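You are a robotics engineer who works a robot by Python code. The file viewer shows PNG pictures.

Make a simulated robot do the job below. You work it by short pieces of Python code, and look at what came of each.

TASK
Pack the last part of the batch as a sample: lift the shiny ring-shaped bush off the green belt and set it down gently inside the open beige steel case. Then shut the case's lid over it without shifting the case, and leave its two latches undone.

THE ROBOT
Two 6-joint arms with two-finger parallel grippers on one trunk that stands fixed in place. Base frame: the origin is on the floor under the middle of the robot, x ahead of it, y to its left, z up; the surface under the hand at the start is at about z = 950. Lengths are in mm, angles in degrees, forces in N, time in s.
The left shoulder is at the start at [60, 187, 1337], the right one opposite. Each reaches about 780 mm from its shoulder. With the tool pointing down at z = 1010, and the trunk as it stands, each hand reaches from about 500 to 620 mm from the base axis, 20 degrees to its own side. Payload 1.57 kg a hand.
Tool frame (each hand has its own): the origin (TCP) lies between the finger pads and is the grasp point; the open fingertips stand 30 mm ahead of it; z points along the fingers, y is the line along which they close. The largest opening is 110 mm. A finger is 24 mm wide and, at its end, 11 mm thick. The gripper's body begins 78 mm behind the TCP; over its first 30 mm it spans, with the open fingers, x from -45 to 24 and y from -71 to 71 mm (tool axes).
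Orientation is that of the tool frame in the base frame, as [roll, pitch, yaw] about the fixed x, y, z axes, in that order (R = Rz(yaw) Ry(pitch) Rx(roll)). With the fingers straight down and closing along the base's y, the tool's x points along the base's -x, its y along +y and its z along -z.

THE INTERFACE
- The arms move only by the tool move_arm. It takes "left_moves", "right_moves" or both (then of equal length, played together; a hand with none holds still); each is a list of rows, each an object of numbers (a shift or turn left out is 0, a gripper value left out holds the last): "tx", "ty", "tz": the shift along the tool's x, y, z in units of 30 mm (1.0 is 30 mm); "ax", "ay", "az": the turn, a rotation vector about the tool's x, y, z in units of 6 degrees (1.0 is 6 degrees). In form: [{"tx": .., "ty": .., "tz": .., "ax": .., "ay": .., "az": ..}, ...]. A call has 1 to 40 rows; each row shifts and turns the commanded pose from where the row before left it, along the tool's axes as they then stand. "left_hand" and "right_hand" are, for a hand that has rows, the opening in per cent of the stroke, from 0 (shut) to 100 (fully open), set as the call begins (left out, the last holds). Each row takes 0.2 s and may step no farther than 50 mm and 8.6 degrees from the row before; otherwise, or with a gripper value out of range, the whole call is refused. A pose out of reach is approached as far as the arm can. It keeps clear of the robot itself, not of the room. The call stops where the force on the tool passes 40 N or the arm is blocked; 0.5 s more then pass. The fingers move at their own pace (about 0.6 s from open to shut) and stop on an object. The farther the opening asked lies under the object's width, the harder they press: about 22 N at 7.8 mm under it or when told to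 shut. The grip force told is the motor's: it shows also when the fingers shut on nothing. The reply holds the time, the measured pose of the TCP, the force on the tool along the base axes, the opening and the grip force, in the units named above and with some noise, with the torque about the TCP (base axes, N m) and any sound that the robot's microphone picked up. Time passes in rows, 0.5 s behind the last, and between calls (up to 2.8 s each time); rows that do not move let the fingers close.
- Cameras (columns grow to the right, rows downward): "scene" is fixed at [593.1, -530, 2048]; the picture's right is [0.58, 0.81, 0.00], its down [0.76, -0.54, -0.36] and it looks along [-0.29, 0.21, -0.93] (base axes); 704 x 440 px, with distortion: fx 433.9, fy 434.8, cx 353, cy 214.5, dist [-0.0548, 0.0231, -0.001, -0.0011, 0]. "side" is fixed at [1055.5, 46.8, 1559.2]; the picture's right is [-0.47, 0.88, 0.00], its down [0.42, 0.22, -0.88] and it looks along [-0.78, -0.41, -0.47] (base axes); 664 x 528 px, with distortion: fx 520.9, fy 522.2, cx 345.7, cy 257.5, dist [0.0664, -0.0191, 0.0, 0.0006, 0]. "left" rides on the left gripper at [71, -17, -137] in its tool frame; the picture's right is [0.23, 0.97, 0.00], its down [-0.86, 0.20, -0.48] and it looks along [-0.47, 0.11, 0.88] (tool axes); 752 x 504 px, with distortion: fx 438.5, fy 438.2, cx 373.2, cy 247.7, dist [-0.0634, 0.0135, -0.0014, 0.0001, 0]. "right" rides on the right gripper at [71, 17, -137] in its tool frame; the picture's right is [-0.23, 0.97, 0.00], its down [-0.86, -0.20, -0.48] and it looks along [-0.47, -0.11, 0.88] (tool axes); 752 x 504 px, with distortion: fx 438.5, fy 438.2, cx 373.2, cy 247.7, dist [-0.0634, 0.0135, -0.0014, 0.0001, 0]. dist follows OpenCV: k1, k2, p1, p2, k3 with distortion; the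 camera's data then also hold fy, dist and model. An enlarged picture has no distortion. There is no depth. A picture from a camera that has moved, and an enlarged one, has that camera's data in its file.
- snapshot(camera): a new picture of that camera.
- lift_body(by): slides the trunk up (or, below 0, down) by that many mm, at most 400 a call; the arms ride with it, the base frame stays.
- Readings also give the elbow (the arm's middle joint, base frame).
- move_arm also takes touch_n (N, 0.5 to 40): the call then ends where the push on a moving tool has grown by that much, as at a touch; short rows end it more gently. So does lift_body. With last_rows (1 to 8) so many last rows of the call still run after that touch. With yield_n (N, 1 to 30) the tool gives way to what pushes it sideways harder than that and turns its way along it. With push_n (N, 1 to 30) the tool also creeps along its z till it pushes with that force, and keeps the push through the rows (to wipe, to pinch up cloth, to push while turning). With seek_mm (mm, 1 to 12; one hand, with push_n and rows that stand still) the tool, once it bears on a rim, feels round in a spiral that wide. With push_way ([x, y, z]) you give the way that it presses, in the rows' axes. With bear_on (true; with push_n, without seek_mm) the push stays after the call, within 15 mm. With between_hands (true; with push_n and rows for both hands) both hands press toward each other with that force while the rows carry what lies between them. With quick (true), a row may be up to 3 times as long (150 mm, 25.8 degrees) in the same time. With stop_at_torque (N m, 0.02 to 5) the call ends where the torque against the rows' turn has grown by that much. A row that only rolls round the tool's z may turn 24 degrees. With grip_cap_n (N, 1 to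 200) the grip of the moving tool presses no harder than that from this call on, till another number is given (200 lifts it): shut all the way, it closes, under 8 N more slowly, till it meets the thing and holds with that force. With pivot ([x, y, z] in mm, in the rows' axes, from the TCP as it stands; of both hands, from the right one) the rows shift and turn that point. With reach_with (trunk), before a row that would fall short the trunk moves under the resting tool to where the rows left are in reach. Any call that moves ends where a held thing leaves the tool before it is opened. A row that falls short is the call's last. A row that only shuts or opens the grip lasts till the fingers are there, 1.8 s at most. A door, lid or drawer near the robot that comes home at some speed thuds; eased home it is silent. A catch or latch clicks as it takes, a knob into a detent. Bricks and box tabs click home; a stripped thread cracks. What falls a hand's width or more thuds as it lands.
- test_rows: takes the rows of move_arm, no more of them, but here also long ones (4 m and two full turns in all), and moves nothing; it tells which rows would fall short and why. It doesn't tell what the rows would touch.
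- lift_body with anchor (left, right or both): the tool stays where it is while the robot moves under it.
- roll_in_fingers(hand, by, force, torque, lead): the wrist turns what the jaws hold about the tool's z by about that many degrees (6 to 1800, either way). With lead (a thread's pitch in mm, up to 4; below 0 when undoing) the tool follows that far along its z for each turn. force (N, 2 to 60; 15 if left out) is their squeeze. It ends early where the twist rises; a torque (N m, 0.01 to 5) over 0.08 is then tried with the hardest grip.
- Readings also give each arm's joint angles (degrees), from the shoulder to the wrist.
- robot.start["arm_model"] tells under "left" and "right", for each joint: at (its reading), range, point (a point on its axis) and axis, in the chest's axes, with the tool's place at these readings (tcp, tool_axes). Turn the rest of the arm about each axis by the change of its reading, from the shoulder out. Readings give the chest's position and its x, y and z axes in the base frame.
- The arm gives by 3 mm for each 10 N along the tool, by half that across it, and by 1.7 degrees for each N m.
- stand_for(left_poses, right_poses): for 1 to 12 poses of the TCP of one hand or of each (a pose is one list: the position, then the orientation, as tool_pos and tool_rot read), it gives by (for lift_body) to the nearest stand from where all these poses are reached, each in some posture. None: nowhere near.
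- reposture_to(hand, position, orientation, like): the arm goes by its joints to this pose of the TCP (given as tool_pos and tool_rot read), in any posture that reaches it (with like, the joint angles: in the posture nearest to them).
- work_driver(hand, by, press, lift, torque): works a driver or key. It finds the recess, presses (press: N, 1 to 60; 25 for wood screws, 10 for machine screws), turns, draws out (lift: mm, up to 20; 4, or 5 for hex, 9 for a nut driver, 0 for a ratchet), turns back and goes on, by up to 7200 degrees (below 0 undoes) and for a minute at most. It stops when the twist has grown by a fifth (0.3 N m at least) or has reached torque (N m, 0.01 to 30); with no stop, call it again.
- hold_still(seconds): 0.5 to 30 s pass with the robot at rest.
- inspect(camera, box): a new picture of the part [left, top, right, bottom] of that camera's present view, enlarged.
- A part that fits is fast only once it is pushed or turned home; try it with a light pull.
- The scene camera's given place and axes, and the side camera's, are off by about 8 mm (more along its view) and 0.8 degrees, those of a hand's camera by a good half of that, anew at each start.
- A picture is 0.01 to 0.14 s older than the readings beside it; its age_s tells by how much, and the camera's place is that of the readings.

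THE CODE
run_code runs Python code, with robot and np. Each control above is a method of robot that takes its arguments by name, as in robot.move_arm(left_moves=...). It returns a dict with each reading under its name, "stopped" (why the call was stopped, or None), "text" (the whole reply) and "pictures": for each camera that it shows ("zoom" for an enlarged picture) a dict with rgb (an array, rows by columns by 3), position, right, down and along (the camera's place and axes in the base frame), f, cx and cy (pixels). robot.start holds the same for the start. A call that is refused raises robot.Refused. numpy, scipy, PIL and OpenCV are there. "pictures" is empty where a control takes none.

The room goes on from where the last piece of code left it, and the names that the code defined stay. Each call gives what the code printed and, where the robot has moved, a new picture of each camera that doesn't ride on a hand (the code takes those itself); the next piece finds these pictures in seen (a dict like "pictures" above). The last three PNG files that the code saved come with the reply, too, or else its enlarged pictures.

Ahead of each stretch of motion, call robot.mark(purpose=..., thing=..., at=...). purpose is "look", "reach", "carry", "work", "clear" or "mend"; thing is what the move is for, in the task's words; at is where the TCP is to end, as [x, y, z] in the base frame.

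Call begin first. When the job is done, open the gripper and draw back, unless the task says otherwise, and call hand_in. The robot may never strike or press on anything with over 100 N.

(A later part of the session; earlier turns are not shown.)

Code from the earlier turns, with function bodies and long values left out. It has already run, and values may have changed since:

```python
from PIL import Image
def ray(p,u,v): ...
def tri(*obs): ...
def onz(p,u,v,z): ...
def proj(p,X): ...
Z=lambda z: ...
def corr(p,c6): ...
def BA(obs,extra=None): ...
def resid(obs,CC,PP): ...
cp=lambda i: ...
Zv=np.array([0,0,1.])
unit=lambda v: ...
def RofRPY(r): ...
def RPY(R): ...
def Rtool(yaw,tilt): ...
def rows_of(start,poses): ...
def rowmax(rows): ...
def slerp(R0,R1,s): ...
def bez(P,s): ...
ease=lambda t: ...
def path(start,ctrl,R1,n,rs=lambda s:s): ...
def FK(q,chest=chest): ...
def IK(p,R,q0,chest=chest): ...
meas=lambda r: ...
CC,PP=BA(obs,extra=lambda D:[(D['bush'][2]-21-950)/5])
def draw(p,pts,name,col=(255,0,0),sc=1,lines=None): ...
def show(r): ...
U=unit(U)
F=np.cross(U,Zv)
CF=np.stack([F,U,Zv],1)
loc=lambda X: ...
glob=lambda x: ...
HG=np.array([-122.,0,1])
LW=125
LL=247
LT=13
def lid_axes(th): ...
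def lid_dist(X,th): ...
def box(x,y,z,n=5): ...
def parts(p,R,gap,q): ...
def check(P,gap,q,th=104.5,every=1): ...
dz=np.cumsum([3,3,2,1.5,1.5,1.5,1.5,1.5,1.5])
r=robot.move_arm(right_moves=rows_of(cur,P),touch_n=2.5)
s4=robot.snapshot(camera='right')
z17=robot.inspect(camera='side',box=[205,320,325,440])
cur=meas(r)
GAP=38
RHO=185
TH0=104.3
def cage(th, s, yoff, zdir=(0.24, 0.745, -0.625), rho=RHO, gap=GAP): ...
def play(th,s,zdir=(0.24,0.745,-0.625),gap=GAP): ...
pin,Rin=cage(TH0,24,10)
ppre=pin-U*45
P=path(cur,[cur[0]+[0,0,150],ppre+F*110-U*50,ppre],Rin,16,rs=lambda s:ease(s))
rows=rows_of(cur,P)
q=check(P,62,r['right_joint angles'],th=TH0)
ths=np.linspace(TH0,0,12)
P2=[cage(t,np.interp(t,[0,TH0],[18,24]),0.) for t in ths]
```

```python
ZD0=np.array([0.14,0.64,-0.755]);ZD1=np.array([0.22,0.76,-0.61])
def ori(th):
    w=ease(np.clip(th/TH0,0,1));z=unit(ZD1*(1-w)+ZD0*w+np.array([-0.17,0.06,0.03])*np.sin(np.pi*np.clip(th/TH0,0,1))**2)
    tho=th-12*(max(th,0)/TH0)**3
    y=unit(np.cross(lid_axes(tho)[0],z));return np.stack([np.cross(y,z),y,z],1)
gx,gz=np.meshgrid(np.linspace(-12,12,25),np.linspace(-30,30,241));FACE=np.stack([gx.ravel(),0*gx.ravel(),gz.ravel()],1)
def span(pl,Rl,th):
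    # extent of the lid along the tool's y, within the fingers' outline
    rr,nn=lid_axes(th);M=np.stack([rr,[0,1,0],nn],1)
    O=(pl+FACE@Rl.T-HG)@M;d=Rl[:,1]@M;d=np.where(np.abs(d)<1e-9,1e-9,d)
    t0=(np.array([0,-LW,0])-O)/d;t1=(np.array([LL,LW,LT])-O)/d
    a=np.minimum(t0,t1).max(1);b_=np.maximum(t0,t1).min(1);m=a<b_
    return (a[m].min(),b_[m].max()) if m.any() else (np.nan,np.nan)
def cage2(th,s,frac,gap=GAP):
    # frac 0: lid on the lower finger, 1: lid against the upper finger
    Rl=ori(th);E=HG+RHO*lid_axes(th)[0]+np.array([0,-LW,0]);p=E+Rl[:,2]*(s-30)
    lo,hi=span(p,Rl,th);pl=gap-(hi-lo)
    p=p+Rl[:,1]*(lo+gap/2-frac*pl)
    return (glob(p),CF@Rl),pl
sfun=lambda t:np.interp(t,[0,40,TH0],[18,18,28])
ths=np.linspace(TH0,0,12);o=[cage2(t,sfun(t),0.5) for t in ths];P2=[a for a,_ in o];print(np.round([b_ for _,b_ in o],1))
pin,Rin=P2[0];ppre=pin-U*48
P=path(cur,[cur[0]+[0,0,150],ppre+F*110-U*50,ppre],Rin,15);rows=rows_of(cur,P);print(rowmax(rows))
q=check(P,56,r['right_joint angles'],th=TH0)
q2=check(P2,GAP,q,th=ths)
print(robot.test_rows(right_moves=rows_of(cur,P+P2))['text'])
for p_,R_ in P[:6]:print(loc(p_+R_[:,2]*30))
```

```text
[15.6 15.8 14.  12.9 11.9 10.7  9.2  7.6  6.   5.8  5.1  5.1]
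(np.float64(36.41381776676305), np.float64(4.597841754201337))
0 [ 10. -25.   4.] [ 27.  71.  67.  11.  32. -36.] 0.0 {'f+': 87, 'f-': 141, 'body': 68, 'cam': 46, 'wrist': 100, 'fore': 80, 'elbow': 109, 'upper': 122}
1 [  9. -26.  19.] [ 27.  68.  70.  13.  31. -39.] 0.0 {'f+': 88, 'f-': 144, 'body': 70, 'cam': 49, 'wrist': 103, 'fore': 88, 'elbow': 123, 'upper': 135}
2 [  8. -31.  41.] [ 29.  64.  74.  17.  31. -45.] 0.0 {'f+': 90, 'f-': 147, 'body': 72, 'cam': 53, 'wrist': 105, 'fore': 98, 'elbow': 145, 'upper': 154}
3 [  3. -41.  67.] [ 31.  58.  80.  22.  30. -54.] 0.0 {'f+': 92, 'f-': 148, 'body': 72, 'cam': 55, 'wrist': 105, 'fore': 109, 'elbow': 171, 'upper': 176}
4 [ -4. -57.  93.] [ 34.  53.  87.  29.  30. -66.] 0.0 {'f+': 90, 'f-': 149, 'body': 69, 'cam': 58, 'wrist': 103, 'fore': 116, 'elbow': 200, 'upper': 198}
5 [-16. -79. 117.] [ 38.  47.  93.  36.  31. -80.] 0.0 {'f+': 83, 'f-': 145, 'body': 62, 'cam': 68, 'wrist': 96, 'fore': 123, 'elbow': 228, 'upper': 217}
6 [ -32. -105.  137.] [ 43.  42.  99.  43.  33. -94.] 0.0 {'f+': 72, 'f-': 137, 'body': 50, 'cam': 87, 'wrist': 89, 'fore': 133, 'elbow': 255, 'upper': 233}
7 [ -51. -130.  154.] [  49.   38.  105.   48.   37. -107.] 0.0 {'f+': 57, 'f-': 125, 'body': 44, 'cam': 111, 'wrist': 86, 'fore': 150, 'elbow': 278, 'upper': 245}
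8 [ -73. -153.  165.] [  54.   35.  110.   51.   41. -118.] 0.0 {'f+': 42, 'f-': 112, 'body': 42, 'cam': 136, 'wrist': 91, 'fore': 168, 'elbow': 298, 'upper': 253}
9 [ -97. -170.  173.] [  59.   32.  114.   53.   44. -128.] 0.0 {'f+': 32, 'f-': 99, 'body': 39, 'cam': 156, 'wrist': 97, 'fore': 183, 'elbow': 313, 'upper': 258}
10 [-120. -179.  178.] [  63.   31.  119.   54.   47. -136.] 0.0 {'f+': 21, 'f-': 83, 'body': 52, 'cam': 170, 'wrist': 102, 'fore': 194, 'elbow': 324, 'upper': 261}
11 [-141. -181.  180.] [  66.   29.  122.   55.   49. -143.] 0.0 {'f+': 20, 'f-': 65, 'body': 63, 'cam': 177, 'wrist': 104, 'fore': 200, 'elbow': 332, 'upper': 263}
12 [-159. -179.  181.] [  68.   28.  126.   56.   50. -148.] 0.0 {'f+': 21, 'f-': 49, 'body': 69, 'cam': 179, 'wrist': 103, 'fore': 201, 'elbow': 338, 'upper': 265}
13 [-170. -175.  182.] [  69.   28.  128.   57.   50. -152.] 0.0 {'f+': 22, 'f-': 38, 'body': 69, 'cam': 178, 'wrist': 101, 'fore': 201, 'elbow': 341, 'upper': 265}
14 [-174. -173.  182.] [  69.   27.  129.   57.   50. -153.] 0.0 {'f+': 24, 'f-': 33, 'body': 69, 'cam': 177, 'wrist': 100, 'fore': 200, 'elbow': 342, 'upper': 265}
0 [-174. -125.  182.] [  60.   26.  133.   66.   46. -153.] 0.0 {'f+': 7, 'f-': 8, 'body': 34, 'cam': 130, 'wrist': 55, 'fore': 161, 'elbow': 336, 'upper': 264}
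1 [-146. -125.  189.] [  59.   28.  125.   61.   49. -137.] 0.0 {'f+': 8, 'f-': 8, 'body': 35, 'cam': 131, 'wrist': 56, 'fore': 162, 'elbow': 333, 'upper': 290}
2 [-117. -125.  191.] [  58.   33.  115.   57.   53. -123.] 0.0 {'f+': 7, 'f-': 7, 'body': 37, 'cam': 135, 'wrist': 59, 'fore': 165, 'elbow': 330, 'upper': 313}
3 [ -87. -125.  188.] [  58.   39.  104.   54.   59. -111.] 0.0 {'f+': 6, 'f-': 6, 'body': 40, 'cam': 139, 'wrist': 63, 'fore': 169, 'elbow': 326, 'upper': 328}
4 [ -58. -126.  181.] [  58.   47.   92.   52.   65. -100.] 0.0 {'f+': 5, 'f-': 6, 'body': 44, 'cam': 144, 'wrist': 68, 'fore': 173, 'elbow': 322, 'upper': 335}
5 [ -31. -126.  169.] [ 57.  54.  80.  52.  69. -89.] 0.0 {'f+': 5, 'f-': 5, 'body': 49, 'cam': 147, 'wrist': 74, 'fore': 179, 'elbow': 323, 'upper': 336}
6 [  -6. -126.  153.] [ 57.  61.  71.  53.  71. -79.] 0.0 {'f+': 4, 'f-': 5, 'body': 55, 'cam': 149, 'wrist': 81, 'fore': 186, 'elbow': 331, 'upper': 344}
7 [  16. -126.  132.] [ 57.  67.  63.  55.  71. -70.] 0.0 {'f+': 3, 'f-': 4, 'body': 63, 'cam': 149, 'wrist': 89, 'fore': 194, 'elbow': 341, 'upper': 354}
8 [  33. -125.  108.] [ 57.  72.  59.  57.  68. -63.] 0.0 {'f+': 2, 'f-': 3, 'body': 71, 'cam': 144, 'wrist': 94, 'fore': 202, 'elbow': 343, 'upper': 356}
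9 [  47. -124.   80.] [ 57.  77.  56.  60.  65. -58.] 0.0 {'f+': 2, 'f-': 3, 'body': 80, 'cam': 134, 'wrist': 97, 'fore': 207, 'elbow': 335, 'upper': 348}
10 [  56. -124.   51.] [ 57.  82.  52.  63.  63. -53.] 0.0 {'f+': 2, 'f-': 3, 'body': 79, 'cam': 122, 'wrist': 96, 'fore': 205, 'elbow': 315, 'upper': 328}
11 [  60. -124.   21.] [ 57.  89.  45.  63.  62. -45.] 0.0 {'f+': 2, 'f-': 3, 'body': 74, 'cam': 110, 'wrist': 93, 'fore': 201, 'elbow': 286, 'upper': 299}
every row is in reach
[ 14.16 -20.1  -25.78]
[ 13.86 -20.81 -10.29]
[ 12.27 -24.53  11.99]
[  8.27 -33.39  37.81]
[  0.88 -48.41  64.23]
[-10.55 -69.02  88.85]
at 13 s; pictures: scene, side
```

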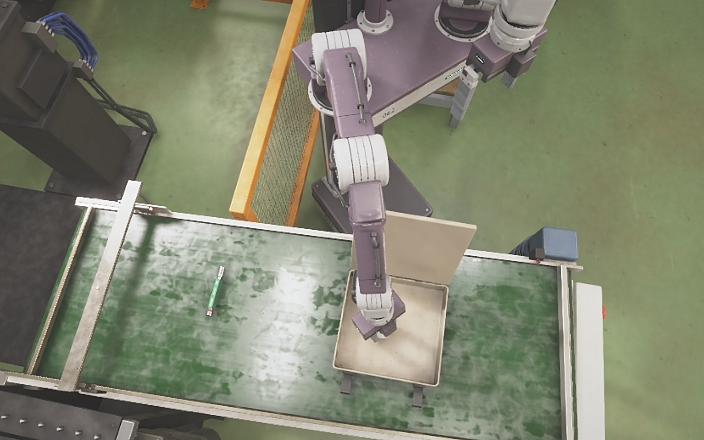

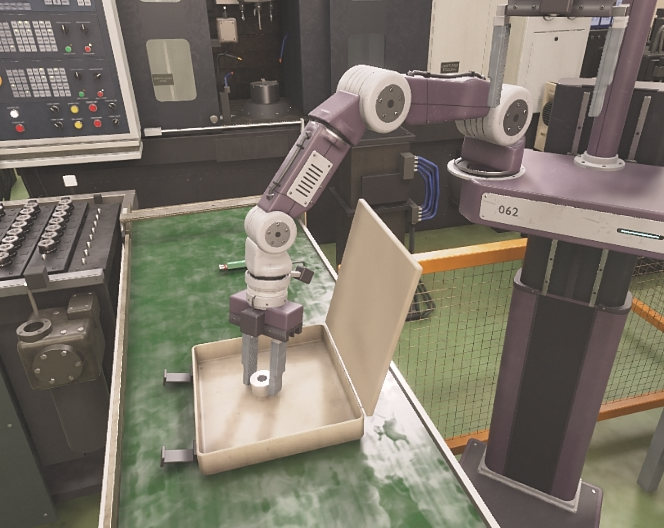

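```python
robot.mark(purpose='clear',thing='shiny ring-shaped bush',at=[float(x) for x in cur[0]])
r=robot.move_arm(right_moves=rows_of(cur,[(cur[0]-Zv*0.5,cur[1])]),right_hand=51);show(r)
if r['right_finger_gap']>52:
    cur=meas(r)
    P=path(cur,[cur[0]+[0,0,150],ppre+F*110-U*55,ppre],Rin,15)
    robot.mark(purpose='reach',thing="case's lid",at=[float(x) for x in pin])
    r=robot.move_arm(right_moves=rows_of(cur,P));show(r);print(ppre,RPY(Rin))
s5=robot.snapshot(camera='right');Image.fromarray(s5['pictures']['right']['rgb']).save('r5.png')
z18=robot.inspect(camera='side',box=[300,150,440,290]);Image.fromarray(Z(z18)['rgb']).save('s5.png')
```

```text
{'time': 13.2, 'stopped': None, 'right_tool_pos': [533.9, -398.8, 990.1], 'right_tool_rot': [179.6, 11.8, -179.9], 'right_wrist_force': [-0.1, 0.0, 0.6], 'right_moment': [0.0, -0.01, -0.02], 'right_finger_gap': 56.3, 'right_grip_force': 0.0, 'right_joint angles': [26.5, 71.5, 0.0, 67.2, 10.7, 31.3, -35.3]}
{'time': 17.3, 'stopped': None, 'right_tool_pos': [300.3, -371.8, 1173.1], 'right_tool_rot': [-177.0, 40.8, -143.0], 'right_wrist_force': [0.2, -0.6, 0.4], 'right_moment': [-0.04, 0.01, -0.02], 'right_finger_gap': 56.3, 'right_grip_force': 0.1, 'right_joint angles': [68.4, 27.1, 0.0, 130.1, 57.7, 49.5, -153.5]}
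[ 299.14 -373.03 1173.95] [-177.     40.86 -142.89]
at 17 s; pictures: scene, side, r5.png, s5.png
```

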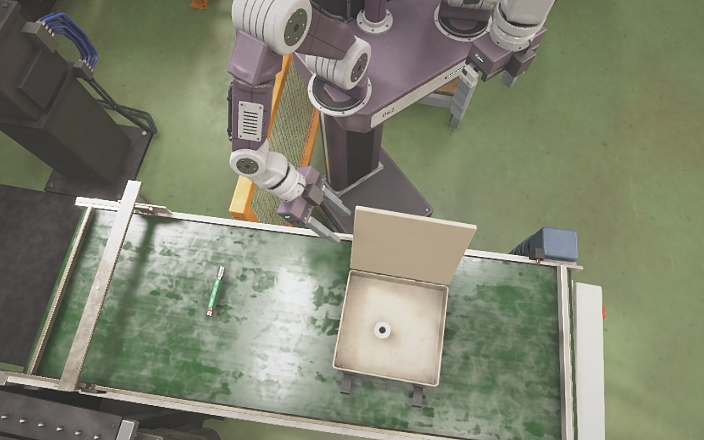

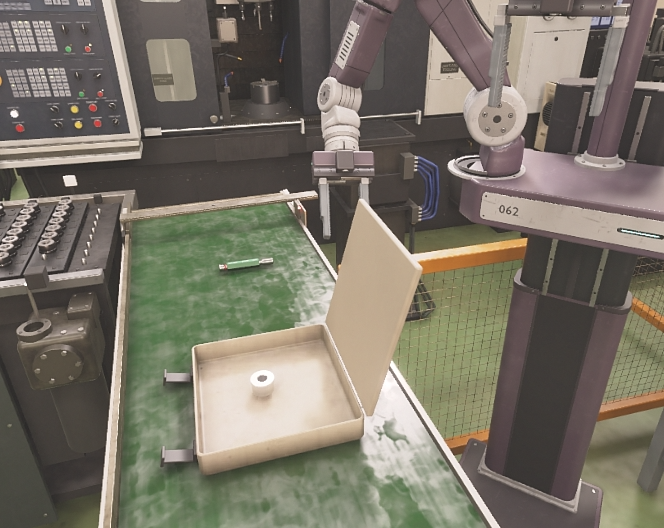

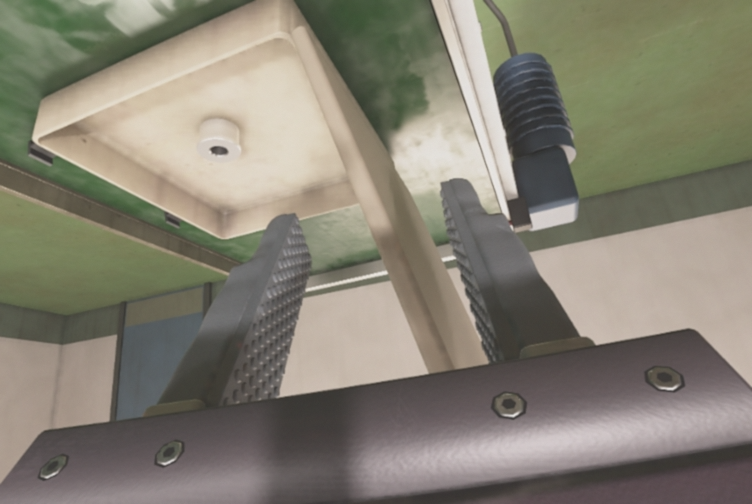

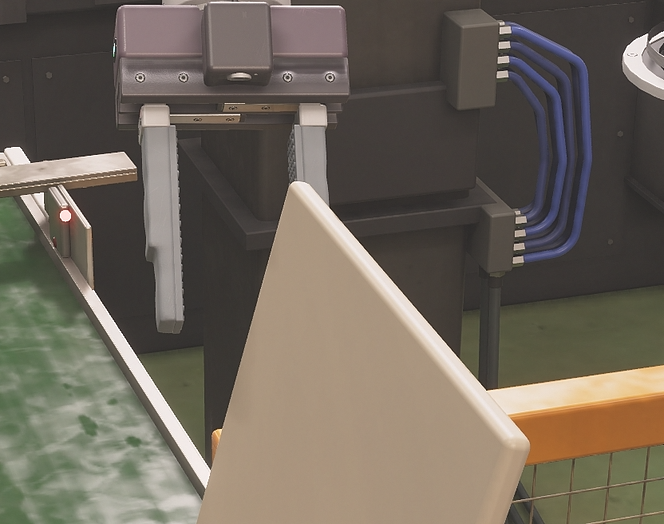

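```python
cur=meas(r)
def lidlines(th):
    rr,nn=lid_axes(th);L=[]
    seg=lambda a,b_:glob(np.linspace(a,b_,30))
    for su in(-1,1):
        c=[HG+np.array([0,su*LW,0])+a*rr+b_*nn for a,b_ in((0,0),(LL,0),(LL,LT),(0,LT),(0,0))]
        L+= [seg(a,b_) for a,b_ in zip(c[:-1],c[1:])]
    c=[np.array(x,float) for x in((-120.5,-125,0),(120.5,-125,0),(120.5,125,0),(-120.5,125,0),(-120.5,-125,0))]
    return L+[seg(a,b_) for a,b_ in zip(c[:-1],c[1:])]
def tipsof(c,g):return [c[0]+c[1]@np.array([x,s*y,30]) for x in(-12,12) for s in(-1,1) for y in (g/2,g/2+11)]
draw(corr(s5['pictures']['right'],CC['right']),tipsof(cur,56.3),'a.png',sc=2,lines=lidlines(TH0))
z19=robot.inspect(camera='scene',box=[295,180,400,290])
draw(corr(Z(z19),CC['scene']),tipsof(cur,56.3),'b.png',sc=2,lines=lidlines(TH0))
z20=robot.inspect(camera='right',box=[230,0,370,100])
draw(corr(Z(z20),CC['right']),[glob(HG+[0,-125,0])],'c.png',sc=1,lines=lidlines(TH0))
```

```text
at 17 s; pictures: a.png, b.png, c.png
```

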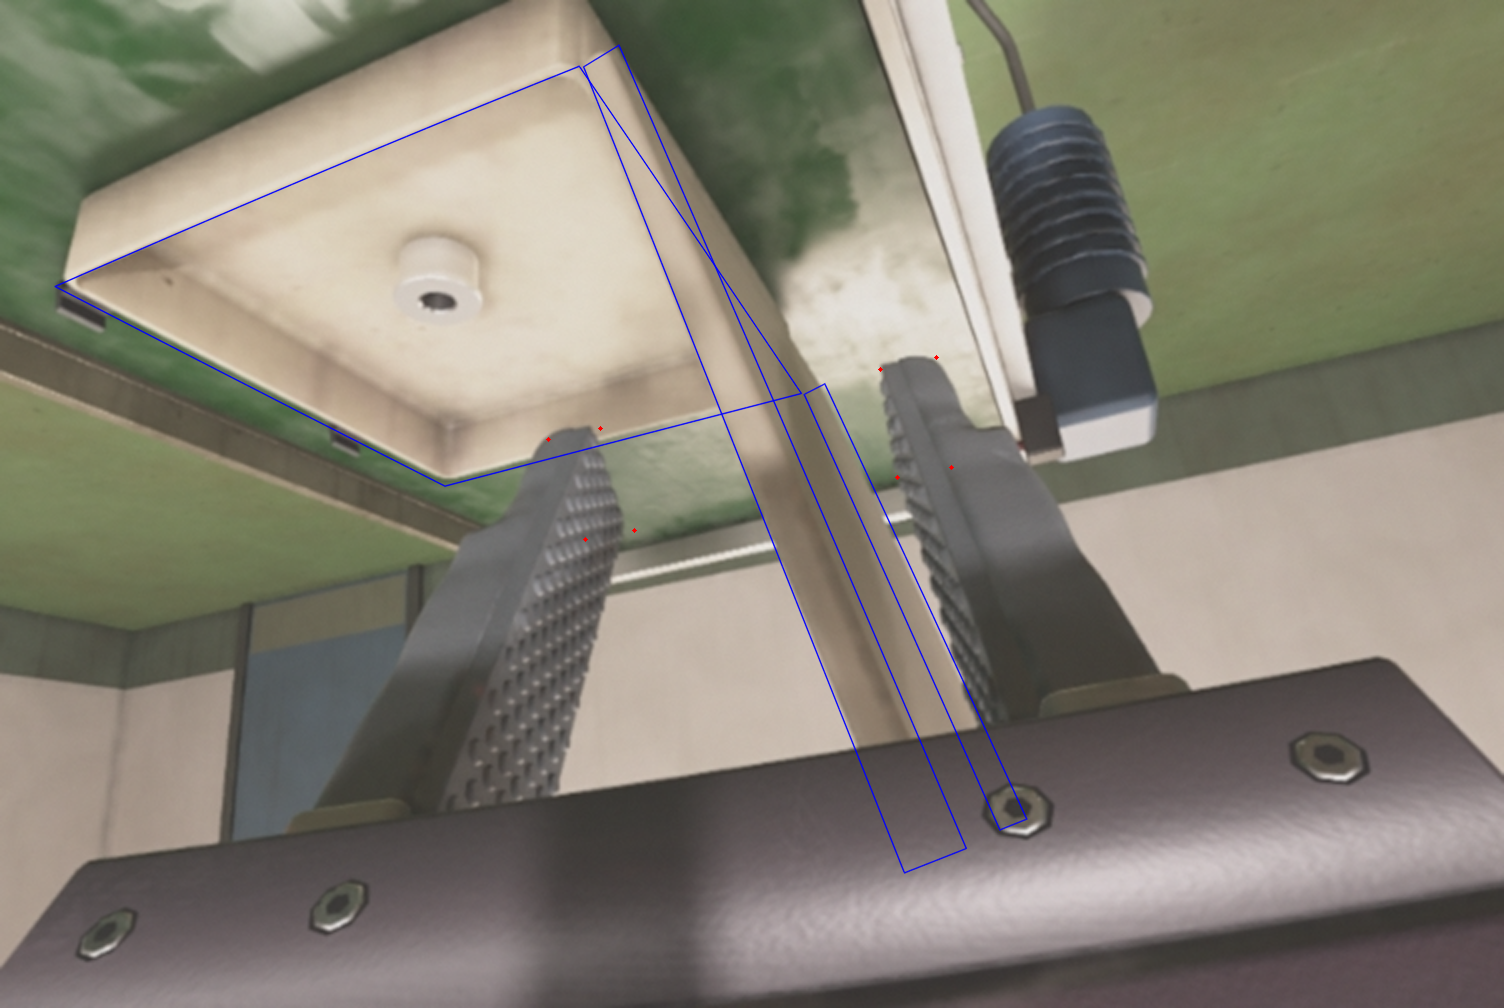

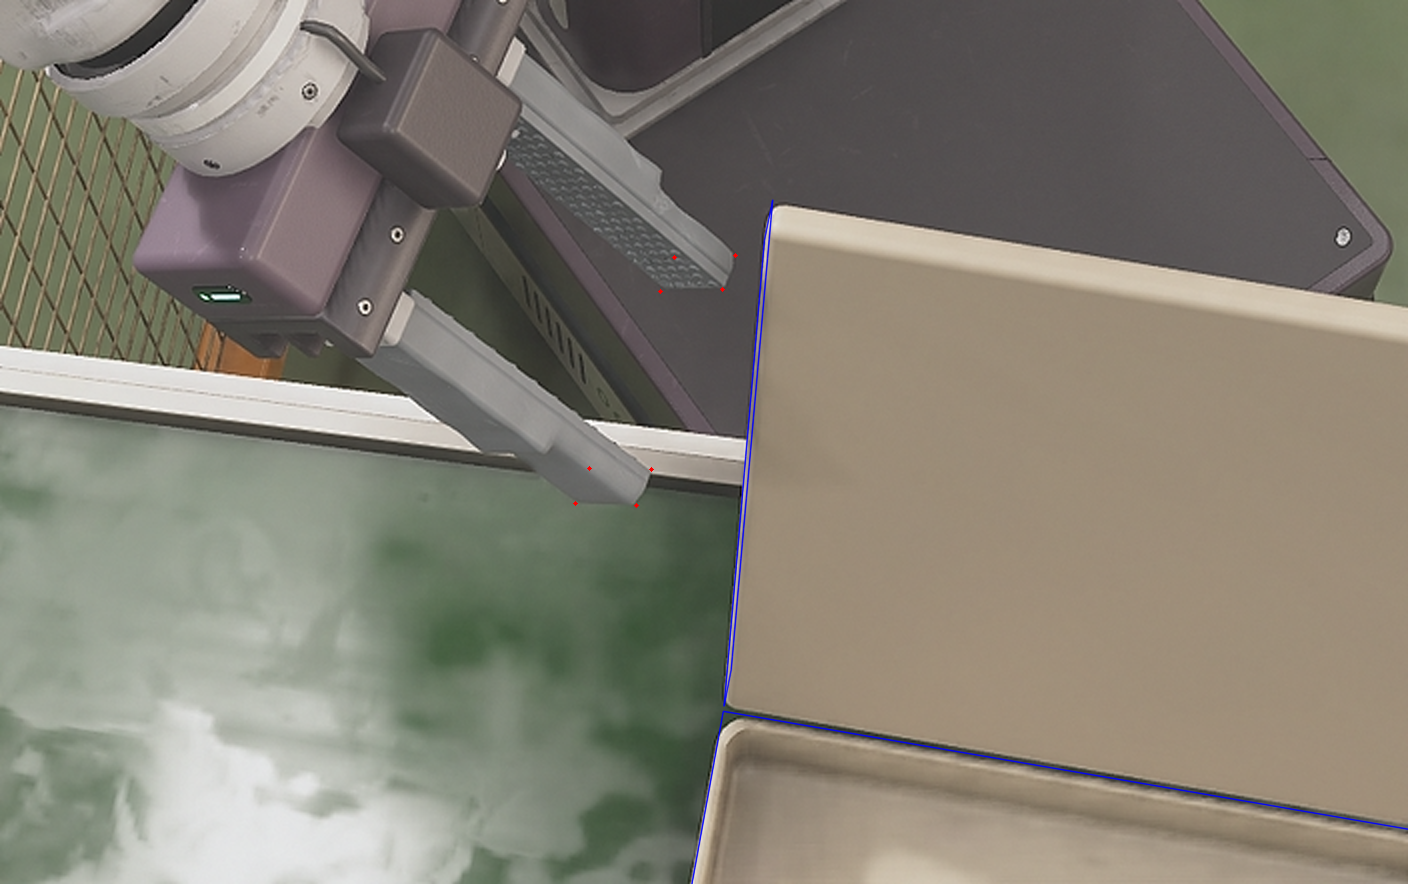

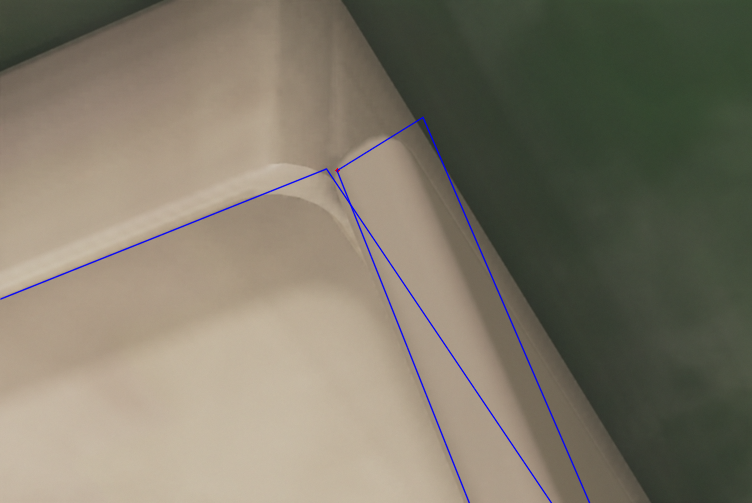

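```python
LT=11;GAP=36
cg=lambda th,frac=0.5:cage2(th,sfun(th),frac,GAP)[0]
pin,Rin=cg(TH0)
P=path(cur,[pin],Rin,5)
r=robot.move_arm(right_moves=rows_of(cur,P),right_hand=GAP/1.1);show(r)
if r['stopped'] is None and np.linalg.norm(r['right_wrist_force'])<3:
    cur=meas(r)
    P=[cg(t) for t in np.linspace(TH0,80,9)[1:]]
    robot.mark(purpose='work',thing="case's lid",at=[float(x) for x in cg(2)[0]])
    r=robot.move_arm(right_moves=rows_of(cur,P),touch_n=6);show(r)
s6=robot.snapshot(camera='right');cur=meas(r)
draw(corr(s6['pictures']['right'],CC['right']),tipsof(cur,GAP),'a.png',lines=lidlines(80))
z21=robot.inspect(camera='side',box=[180,130,430,480])
draw(corr(Z(z21),CC['side']),tipsof(cur,GAP),'b.png',sc=2,lines=lidlines(80))
```

```text
{'time': 18.7, 'stopped': None, 'right_tool_pos': [332.4, -339.4, 1172.4], 'right_tool_rot': [-177.0, 40.9, -142.8], 'right_wrist_force': [0.4, 0.8, 0.0], 'right_moment': [0.01, -0.01, -0.01], 'right_finger_gap': 36.4, 'right_grip_force': 0.0, 'right_joint angles': [59.6, 25.3, 0.0, 133.9, 66.2, 45.7, -153.9]}
{'time': 22.2, 'stopped': None, 'right_tool_pos': [385.6, -394.1, 1184.5], 'right_tool_rot': [161.0, 39.9, -169.7], 'right_wrist_force': [0.3, 0.4, 0.3], 'right_moment': [-0.05, 0.0, -0.03], 'right_finger_gap': 36.4, 'right_grip_force': 0.1, 'right_joint angles': [57.8, 35.7, 0.0, 109.6, 55.2, 56.2, -116.1]}
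at 22 s; pictures: scene, side, a.png, b.png
```

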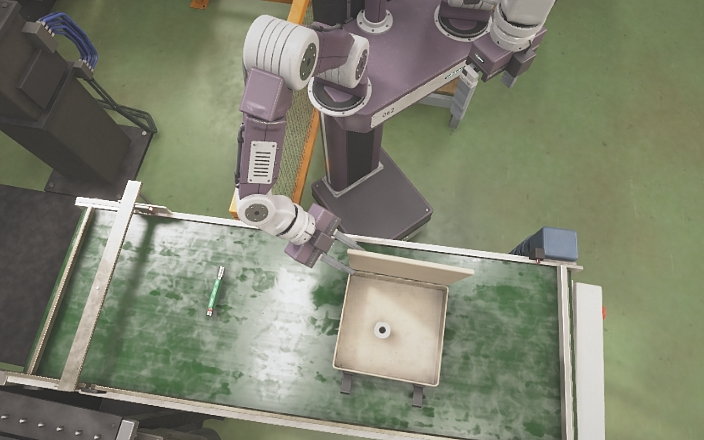

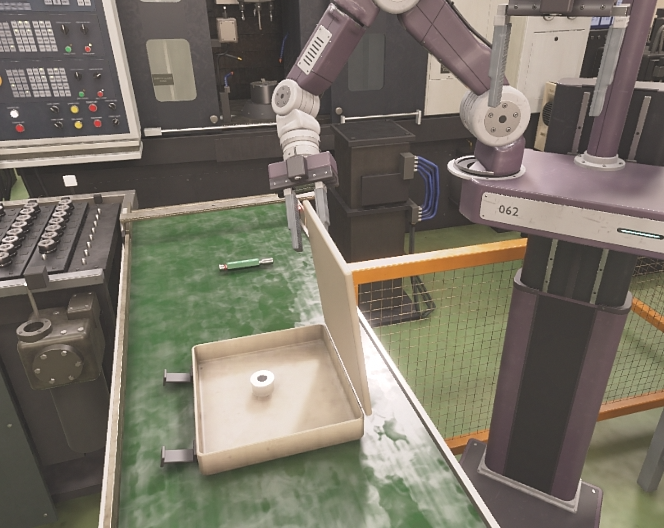

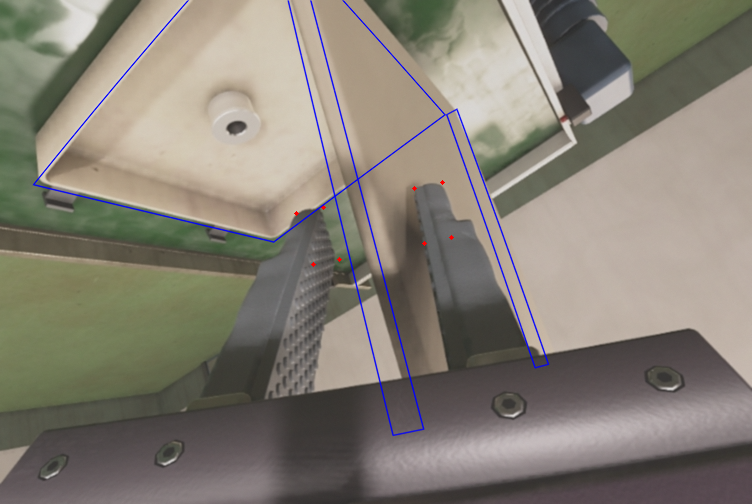

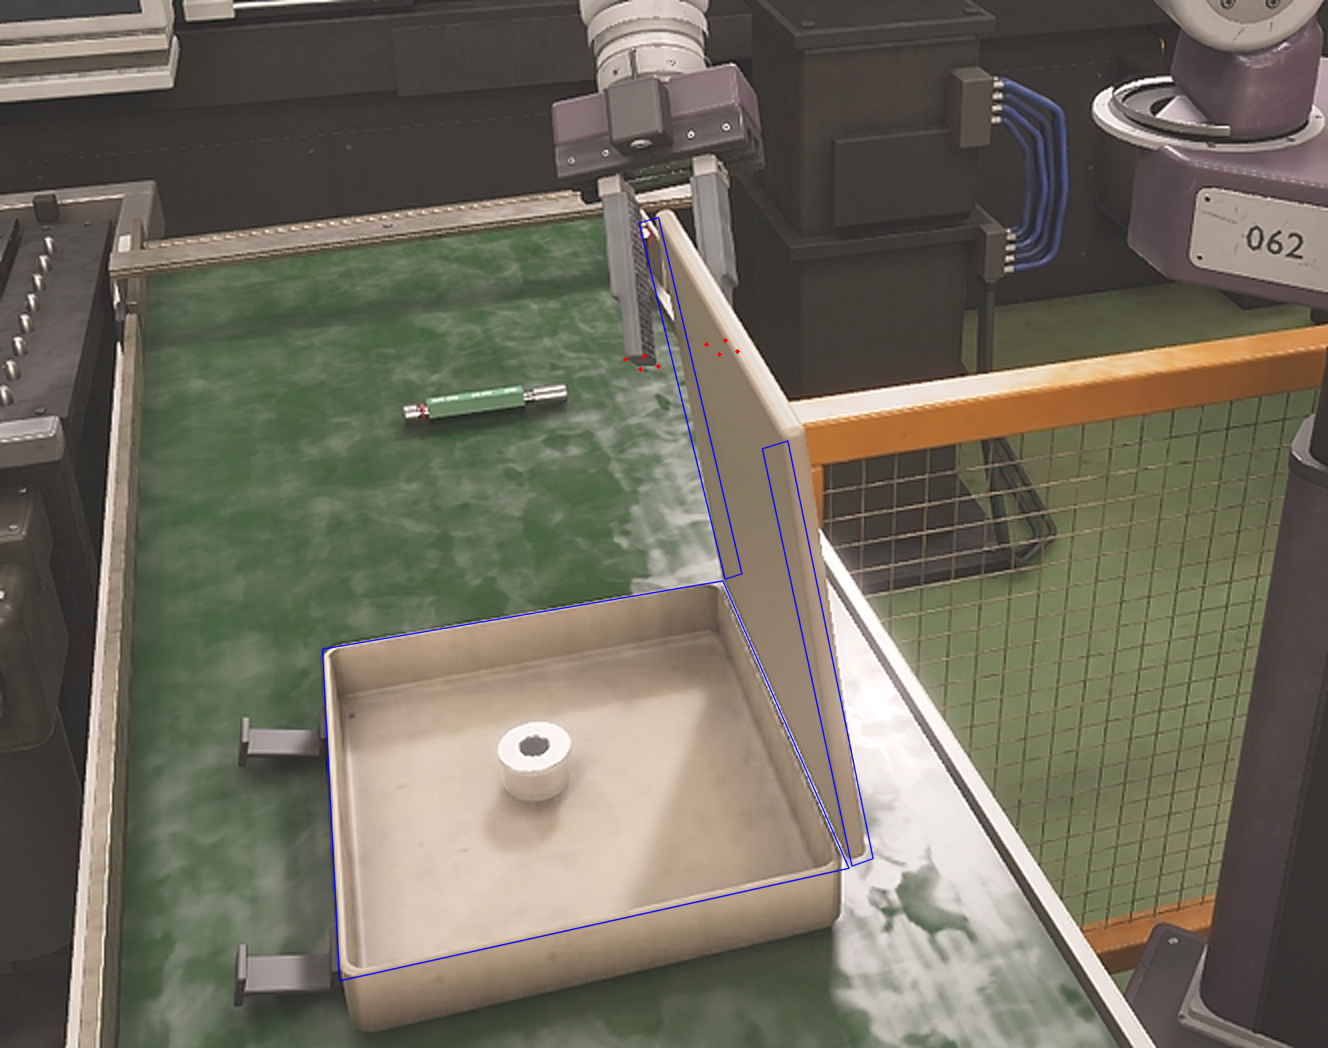

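```python
n=20
P=[cg(80-70*ease(k/n)) for k in range(1,n+1)];rows=rows_of(cur,P);print(rowmax(rows))
print(loc(tipsof(P[-1],GAP)))
r=robot.move_arm(right_moves=rows);show(r);print(P[-1][0],RPY(P[-1][1]))
s7=robot.snapshot(camera='right');cur=meas(r)
draw(corr(s7['pictures']['right'],CC['right']),tipsof(cur,GAP),'a.png',sc=2,lines=lidlines(10))
z22=robot.inspect(camera='side',box=[160,260,390,480])
draw(corr(Z(z22),CC['side']),tipsof(cur,GAP),'b.png',sc=2,lines=lidlines(10))
```

```text
(np.float64(16.38095289826764), np.float64(4.796999755380909))
[[  75.87 -113.96   22.72]
 [  77.34 -121.01   14.4 ]
 [  71.08  -90.87   49.92]
 [  69.62  -83.82   58.23]
 [  52.59 -112.23   17.14]
 [  54.06 -119.28    8.83]
 [  47.8   -89.14   44.35]
 [  46.34  -82.08   52.66]]
{'time': 26.5, 'stopped': None, 'right_tool_pos': [498.6, -500.8, 1043.4], 'right_tool_rot': [129.1, 13.9, 130.6], 'right_wrist_force': [-0.6, -2.0, -1.8], 'right_moment': [0.03, 0.03, -0.02], 'right_finger_gap': 36.5, 'right_grip_force': 1.4, 'right_joint angles': [56.4, 80.7, 0.0, 54.5, 63.6, 61.7, -54.8]}
[ 496.   -501.73 1044.34] [129.03  13.42 130.61]
at 27 s; pictures: scene, side, a.png, b.png
```

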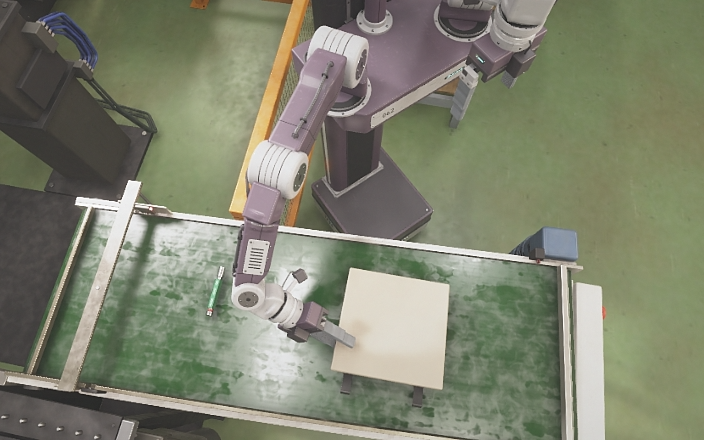

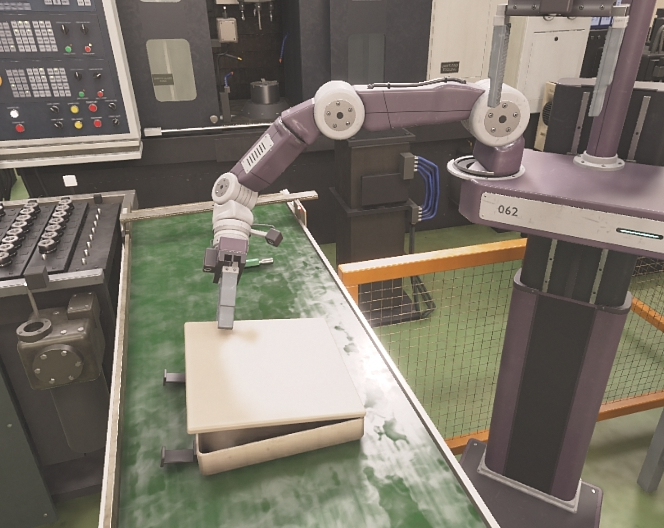

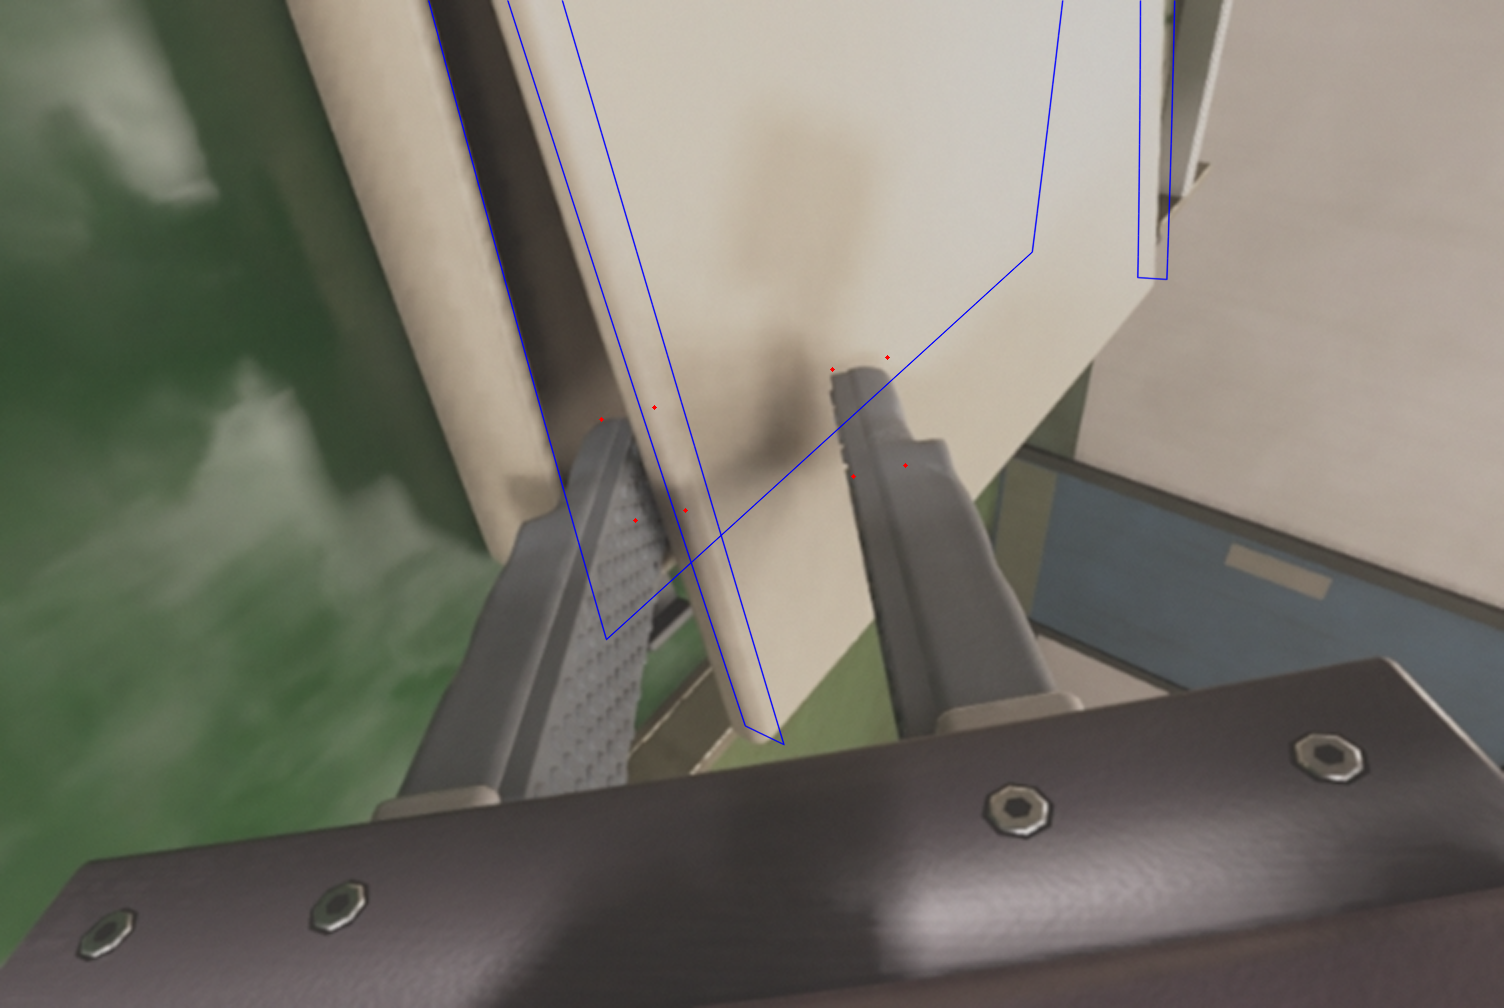

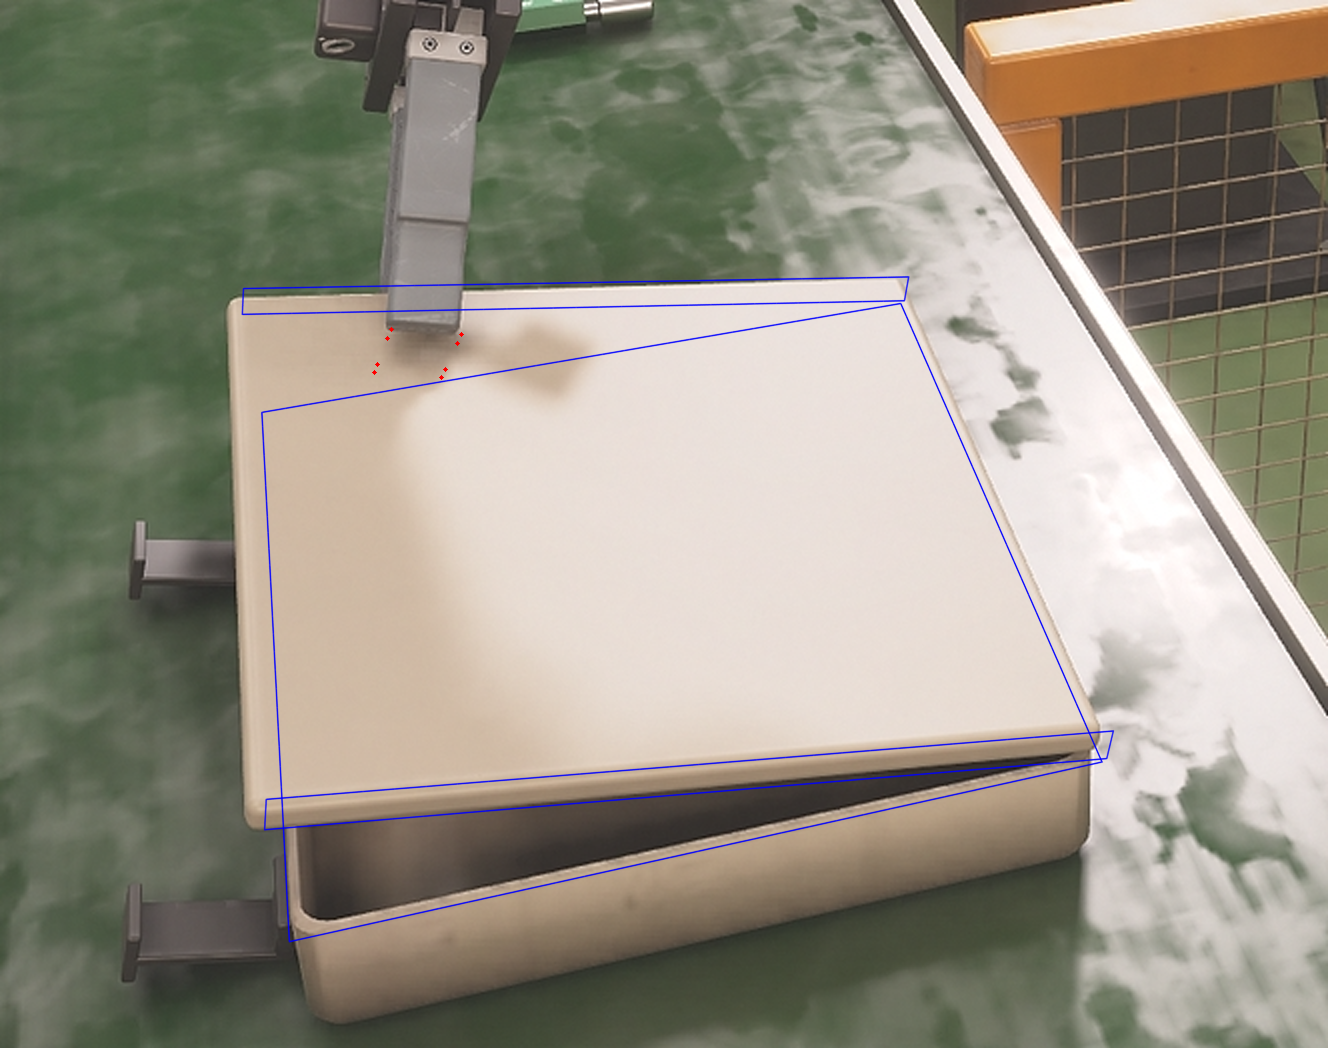

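```python
z23=robot.inspect(camera='scene',box=[310,315,375,380])
draw(corr(Z(z23),CC['scene']),tipsof(cur,36.5),'a.png',sc=2,lines=lidlines(9))
z24=robot.inspect(camera='right',box=[240,180,380,300])
draw(corr(Z(z24),CC['right']),tipsof(cur,36.5),'b.png',sc=2,lines=lidlines(9))
print(loc(tipsof(cur,36.5)));print(loc(corr(Z(z24),CC['right'])['position']),loc(corr(Z(z23),CC['scene'])['position']))
print(CF.T@cur[1])
draw(cp(12),[PP['FR']],'c.png',sc=2,lines=lidlines(TH0))
```

```text
[[  77.33 -111.69   21.74]
 [  78.85 -118.76   13.45]
 [  72.25  -88.23   49.23]
 [  70.73  -81.16   57.52]
 [  54.09 -109.95   15.97]
 [  55.62 -117.03    7.68]
 [  49.02  -86.49   43.47]
 [  47.49  -79.42   51.75]]
[ -43.26 -207.83  126.4 ] [ 144.9   -75.72 1061.66]
[[-0.97 -0.14  0.21]
 [ 0.07  0.64  0.76]
 [-0.24  0.75 -0.61]]
at 27 s; pictures: a.png, b.png, c.png
```

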